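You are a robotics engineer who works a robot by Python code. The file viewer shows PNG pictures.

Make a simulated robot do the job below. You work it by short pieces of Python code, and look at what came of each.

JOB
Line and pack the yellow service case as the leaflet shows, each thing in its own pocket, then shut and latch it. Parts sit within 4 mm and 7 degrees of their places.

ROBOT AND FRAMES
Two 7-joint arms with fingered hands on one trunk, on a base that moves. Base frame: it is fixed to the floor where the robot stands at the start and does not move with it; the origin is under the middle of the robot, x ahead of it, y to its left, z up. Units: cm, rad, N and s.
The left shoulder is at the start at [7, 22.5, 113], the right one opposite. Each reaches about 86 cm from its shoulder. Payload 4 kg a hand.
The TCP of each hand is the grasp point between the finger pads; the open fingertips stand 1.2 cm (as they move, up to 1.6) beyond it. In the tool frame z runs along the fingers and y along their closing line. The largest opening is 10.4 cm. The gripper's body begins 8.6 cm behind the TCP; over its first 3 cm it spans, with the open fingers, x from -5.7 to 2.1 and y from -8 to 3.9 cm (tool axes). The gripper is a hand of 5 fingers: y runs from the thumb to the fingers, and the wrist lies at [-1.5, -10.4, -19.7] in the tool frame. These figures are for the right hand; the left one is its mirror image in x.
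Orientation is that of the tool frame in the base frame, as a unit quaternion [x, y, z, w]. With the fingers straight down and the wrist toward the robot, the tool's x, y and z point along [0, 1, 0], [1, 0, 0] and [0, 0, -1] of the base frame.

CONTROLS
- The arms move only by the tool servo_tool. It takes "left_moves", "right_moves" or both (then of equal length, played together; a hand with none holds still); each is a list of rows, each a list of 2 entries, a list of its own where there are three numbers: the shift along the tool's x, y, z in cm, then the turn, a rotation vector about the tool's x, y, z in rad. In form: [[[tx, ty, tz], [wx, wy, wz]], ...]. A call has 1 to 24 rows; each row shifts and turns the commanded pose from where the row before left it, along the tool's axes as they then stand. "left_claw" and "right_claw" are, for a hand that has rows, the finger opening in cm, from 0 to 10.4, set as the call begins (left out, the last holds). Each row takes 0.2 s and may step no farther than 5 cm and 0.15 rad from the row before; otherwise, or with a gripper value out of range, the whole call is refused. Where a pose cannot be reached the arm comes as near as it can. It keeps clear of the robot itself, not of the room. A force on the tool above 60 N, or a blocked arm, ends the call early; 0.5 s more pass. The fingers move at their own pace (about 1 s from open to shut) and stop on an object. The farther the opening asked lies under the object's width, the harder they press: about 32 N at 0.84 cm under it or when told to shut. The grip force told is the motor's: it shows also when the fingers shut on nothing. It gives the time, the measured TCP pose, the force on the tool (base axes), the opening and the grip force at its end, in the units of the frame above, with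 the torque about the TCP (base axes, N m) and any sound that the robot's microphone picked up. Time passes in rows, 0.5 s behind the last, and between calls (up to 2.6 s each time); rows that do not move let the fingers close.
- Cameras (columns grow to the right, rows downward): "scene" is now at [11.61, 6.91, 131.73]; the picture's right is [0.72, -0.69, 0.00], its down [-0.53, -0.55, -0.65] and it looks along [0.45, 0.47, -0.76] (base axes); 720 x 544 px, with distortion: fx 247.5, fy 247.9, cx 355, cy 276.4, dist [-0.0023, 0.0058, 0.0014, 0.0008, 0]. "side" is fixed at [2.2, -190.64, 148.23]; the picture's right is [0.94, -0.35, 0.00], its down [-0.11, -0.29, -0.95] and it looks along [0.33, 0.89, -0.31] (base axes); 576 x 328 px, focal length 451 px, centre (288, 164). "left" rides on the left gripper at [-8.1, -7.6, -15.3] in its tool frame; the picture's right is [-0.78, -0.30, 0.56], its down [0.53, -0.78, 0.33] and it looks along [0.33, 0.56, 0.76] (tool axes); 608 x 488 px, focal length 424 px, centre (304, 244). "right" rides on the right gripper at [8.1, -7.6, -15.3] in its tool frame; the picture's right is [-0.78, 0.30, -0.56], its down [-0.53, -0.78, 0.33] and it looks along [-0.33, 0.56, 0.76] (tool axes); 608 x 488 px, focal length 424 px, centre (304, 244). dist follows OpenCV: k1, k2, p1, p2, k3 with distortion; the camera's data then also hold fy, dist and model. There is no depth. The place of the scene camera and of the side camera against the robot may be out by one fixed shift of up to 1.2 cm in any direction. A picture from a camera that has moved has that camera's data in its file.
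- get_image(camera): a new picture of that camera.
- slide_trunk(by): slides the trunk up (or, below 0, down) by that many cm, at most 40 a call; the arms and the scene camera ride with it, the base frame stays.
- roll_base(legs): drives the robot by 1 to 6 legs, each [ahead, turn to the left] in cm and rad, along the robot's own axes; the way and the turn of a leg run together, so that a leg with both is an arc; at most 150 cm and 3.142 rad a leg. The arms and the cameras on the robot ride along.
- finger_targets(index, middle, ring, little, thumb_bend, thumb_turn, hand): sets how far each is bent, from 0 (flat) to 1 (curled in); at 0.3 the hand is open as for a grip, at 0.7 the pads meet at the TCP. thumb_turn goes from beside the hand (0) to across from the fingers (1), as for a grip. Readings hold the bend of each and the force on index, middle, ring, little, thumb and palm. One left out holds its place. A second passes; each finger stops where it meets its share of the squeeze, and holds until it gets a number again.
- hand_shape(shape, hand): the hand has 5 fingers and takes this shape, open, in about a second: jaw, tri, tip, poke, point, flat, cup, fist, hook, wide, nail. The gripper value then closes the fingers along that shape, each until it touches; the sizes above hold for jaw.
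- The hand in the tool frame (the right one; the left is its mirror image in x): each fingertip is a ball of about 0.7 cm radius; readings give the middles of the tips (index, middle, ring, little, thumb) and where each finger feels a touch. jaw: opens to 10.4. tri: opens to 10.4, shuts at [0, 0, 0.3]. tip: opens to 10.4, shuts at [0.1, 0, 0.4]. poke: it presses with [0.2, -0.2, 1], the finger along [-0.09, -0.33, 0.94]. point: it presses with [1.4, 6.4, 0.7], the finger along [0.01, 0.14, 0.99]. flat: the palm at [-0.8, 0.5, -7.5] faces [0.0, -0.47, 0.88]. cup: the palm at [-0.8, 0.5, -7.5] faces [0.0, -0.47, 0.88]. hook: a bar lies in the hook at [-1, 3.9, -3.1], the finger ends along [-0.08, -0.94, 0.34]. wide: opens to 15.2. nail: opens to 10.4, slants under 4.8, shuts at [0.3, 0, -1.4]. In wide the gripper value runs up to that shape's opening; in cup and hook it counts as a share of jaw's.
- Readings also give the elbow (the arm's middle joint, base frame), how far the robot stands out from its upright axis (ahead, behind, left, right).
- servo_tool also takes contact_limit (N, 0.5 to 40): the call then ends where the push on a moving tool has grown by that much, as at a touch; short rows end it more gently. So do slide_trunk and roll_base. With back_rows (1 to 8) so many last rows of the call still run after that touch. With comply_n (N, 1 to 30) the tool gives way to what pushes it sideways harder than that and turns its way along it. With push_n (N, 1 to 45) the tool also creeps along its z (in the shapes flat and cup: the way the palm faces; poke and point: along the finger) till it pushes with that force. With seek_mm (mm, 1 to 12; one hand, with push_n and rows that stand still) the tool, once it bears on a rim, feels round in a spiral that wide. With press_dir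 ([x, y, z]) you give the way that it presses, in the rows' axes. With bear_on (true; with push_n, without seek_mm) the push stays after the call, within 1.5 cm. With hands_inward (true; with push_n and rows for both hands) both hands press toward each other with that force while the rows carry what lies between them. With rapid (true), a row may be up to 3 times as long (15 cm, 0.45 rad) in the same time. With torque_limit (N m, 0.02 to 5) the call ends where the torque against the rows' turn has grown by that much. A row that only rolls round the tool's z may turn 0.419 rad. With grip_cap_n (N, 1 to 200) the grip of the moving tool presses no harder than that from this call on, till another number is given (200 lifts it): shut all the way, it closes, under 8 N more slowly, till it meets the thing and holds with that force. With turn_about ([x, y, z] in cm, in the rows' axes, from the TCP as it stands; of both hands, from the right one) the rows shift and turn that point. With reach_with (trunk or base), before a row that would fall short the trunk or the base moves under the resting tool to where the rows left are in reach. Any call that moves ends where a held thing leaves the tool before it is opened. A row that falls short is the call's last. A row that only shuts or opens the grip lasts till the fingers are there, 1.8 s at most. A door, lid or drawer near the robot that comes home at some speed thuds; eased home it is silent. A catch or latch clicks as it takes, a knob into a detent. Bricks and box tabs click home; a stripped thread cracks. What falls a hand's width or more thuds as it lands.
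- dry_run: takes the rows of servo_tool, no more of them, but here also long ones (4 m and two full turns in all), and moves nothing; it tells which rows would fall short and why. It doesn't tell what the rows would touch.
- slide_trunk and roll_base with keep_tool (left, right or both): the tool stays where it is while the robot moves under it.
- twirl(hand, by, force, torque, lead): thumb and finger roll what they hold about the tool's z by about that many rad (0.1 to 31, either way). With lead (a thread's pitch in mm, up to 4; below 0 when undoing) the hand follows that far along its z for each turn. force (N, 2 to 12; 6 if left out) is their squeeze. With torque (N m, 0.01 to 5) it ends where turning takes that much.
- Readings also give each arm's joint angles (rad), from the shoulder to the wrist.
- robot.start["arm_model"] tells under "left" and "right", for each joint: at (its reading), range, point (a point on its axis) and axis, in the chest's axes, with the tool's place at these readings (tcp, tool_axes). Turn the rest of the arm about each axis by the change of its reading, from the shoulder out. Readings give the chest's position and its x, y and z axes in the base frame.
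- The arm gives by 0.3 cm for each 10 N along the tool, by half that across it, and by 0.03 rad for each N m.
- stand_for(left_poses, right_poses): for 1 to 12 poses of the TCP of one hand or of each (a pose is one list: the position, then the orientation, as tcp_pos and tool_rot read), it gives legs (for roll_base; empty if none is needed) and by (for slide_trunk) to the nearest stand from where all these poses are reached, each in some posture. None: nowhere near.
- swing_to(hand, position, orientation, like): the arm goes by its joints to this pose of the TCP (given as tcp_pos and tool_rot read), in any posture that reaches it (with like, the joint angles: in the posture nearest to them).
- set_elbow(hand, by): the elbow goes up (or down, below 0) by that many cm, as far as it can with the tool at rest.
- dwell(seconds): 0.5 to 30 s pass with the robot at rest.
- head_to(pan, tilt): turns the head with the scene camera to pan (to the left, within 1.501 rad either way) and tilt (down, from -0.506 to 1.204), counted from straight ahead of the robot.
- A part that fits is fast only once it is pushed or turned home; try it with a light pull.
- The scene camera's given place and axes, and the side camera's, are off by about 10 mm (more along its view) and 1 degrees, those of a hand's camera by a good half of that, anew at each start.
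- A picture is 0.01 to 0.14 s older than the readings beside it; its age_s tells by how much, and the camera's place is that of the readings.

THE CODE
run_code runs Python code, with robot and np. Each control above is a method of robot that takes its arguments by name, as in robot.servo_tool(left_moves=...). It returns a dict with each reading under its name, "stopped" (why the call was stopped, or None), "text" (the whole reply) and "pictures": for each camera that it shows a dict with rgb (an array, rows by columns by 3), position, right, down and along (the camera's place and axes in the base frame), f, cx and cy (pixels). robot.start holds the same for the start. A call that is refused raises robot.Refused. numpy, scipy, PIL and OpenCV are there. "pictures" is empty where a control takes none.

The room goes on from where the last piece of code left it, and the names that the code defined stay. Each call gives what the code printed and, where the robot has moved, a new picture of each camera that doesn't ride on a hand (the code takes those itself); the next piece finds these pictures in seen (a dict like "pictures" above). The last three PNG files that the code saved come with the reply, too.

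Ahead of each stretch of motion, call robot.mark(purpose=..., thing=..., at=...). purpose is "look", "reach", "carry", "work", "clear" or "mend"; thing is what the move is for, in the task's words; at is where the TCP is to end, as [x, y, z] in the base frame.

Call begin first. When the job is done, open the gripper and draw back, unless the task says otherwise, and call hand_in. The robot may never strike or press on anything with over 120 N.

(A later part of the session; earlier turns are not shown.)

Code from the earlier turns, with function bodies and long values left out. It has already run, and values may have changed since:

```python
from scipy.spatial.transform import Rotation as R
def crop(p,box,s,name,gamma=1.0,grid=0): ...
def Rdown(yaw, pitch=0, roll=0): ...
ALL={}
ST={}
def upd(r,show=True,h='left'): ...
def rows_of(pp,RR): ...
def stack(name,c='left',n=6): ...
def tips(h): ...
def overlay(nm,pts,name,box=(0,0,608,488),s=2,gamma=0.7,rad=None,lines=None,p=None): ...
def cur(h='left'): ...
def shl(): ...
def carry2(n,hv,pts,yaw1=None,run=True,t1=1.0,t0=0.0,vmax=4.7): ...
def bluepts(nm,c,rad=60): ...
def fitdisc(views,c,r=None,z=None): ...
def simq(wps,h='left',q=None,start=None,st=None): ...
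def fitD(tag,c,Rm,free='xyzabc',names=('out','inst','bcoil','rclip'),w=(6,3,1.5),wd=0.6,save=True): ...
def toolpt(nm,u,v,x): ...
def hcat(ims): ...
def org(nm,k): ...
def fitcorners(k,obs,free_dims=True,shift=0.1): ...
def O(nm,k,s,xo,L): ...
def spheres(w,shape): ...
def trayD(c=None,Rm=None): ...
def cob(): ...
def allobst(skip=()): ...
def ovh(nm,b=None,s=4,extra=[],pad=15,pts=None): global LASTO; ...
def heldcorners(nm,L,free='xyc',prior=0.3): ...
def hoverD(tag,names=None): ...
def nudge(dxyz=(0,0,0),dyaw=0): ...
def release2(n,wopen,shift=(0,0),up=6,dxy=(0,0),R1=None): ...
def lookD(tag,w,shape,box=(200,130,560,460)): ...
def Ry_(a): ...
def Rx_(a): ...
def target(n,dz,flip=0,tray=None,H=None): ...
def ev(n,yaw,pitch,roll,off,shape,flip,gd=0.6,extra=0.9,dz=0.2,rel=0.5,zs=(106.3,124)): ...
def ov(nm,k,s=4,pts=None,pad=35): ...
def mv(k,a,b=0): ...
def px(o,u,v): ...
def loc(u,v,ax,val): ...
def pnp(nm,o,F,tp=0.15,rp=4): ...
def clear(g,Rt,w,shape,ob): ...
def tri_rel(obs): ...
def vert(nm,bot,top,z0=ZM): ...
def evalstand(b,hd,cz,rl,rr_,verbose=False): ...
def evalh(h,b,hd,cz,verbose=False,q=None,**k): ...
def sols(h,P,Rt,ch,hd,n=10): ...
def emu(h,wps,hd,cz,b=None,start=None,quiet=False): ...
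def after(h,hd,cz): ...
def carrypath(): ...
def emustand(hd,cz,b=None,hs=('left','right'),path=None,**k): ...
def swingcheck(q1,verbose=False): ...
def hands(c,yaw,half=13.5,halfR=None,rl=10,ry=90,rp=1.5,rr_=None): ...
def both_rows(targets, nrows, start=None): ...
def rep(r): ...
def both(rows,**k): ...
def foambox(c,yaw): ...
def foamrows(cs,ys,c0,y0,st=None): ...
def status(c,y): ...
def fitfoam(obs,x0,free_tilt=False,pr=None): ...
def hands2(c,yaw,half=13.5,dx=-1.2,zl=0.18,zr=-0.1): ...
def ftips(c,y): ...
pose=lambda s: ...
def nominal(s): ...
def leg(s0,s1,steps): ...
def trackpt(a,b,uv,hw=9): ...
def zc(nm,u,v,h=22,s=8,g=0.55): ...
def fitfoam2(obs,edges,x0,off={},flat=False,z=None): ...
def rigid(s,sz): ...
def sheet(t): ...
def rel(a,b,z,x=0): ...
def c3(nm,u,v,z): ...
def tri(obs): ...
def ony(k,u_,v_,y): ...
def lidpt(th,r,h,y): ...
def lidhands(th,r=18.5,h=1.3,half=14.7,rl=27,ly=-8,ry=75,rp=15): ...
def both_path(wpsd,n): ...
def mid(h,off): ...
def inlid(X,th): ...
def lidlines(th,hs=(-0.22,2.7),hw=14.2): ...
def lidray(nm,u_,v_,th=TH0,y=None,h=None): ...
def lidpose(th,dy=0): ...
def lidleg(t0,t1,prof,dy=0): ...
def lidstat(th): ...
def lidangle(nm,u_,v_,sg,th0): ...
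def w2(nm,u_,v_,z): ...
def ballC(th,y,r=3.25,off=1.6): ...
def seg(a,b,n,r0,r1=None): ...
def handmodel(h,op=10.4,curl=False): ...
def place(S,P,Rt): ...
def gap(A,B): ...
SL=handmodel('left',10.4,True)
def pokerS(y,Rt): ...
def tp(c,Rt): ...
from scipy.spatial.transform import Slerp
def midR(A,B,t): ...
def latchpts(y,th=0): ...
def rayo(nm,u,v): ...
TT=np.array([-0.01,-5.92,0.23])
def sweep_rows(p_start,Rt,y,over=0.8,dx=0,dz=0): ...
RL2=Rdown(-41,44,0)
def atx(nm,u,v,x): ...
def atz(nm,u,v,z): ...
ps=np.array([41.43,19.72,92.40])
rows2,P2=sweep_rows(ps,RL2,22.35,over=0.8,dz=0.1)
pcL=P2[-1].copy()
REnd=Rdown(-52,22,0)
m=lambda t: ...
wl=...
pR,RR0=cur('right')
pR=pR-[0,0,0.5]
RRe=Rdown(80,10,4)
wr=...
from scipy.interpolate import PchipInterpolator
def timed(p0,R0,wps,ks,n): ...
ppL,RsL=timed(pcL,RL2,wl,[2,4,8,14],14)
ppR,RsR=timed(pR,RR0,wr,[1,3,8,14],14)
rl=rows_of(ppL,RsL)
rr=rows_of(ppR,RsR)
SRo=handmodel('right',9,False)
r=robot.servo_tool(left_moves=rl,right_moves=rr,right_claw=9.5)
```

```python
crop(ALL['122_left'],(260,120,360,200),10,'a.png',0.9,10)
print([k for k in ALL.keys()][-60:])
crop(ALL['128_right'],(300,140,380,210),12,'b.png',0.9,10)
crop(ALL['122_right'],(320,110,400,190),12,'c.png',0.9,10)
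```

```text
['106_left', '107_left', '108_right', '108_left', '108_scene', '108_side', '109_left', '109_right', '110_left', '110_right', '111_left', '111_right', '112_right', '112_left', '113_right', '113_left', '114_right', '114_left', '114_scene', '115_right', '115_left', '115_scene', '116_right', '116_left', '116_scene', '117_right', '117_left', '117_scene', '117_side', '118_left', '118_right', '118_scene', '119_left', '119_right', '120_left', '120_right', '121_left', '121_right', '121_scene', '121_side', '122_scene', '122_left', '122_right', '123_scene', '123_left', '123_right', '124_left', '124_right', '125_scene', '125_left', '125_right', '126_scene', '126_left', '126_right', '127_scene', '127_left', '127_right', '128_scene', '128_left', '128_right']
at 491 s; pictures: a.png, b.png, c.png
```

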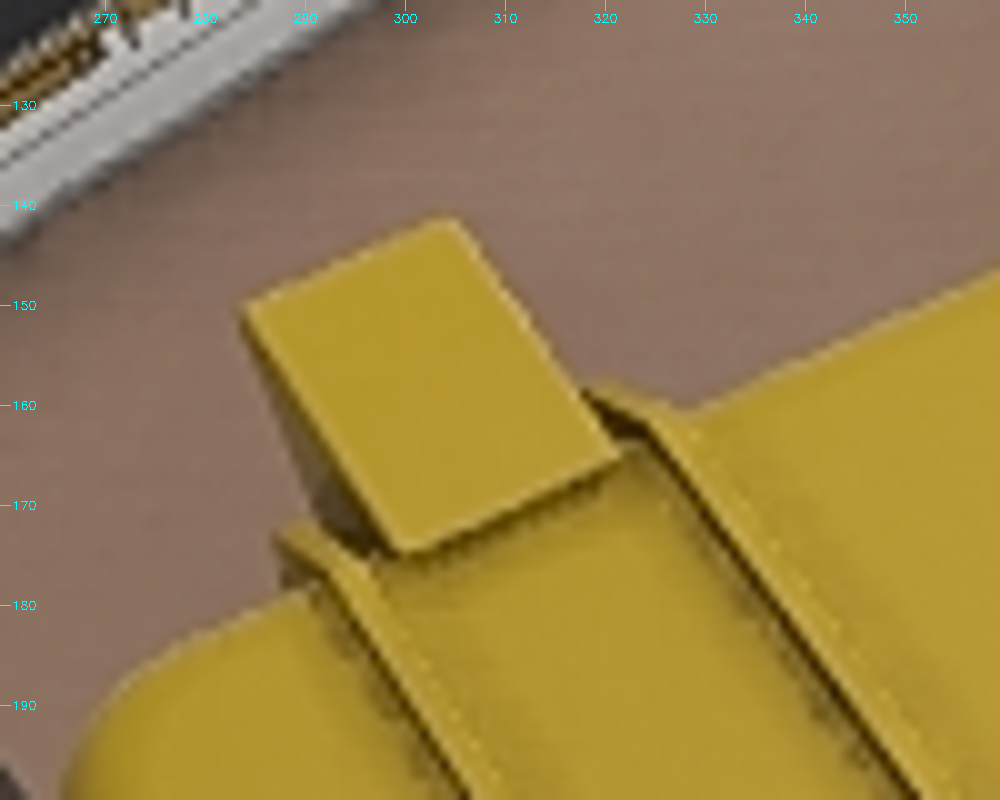

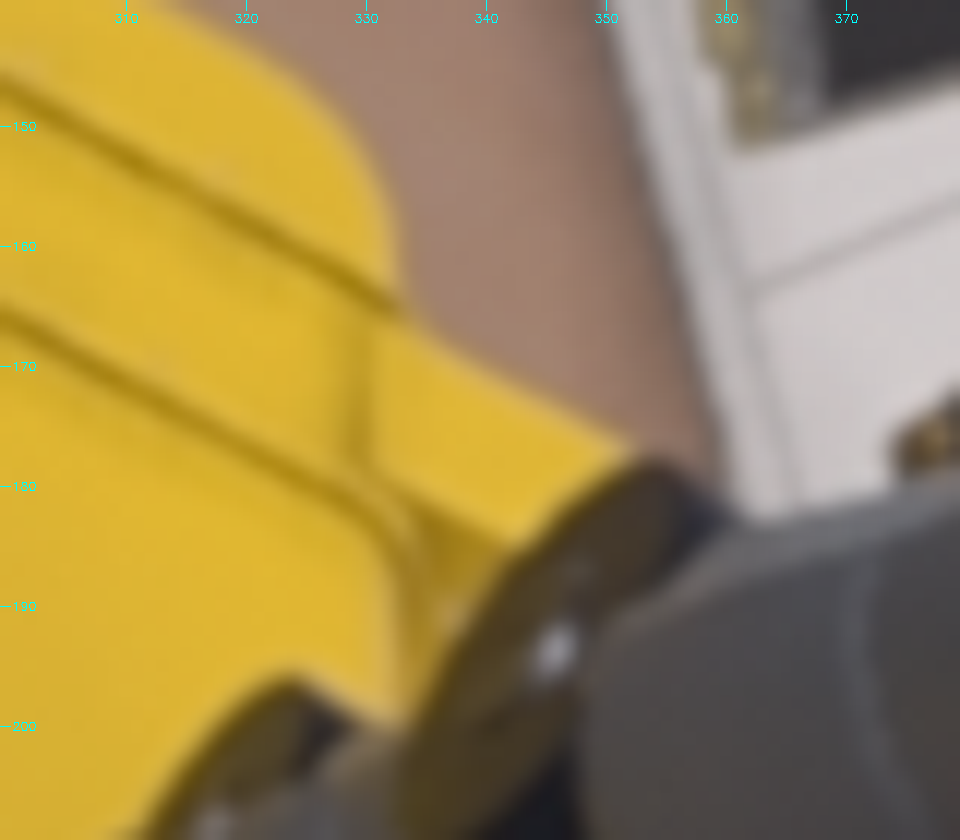

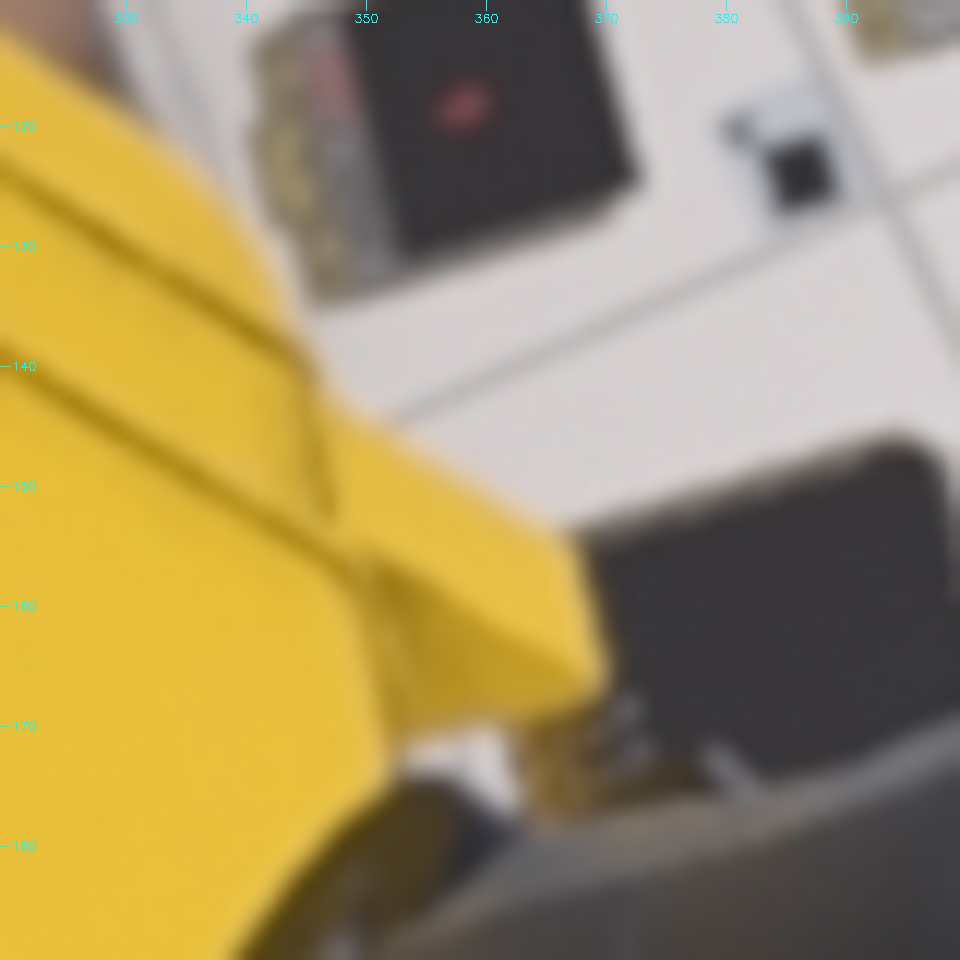

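```python
overlay('128_left',latchpts(39.85,90),'a.png',(440,150,560,300),6,0.7,0.04,False)
overlay('128_left',latchpts(22.35,90),'b.png',(500,15,600,125),8,0.7,0.04,False)
print(ST['left_gripper_width'],ST['right_gripper_width'])
```

```text
9.99 9.48
at 491 s; pictures: a.png, b.png
```

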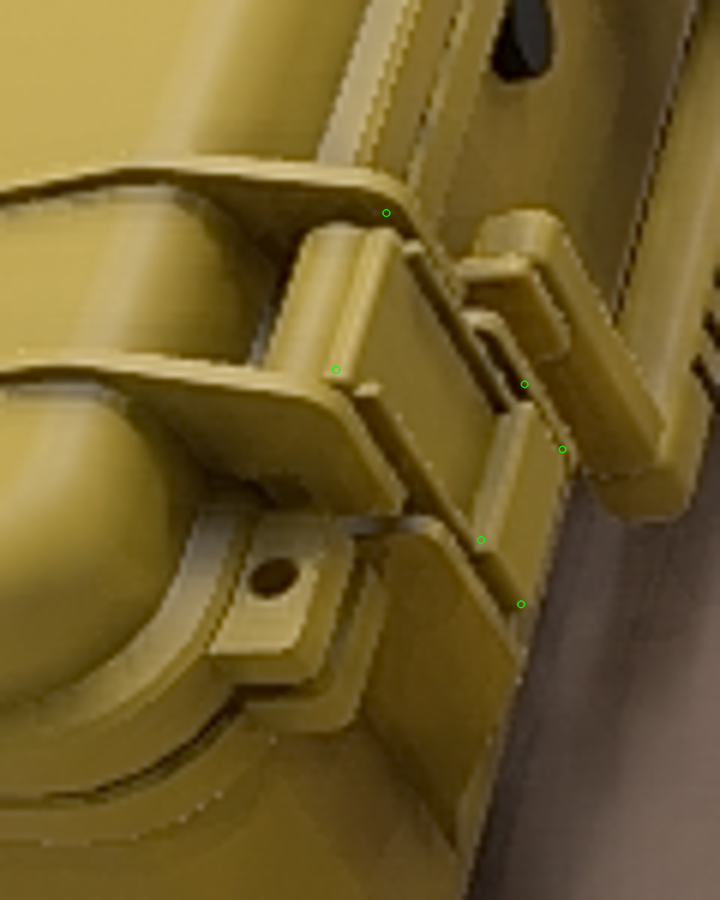

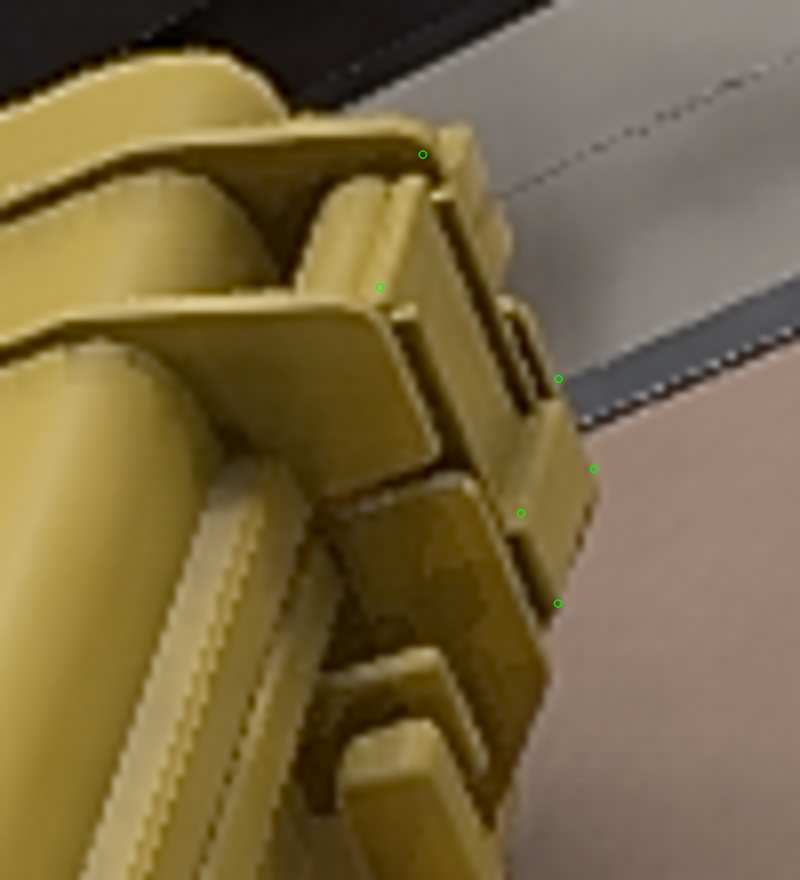

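Request:
hand_in()

```text
Handed in.
```

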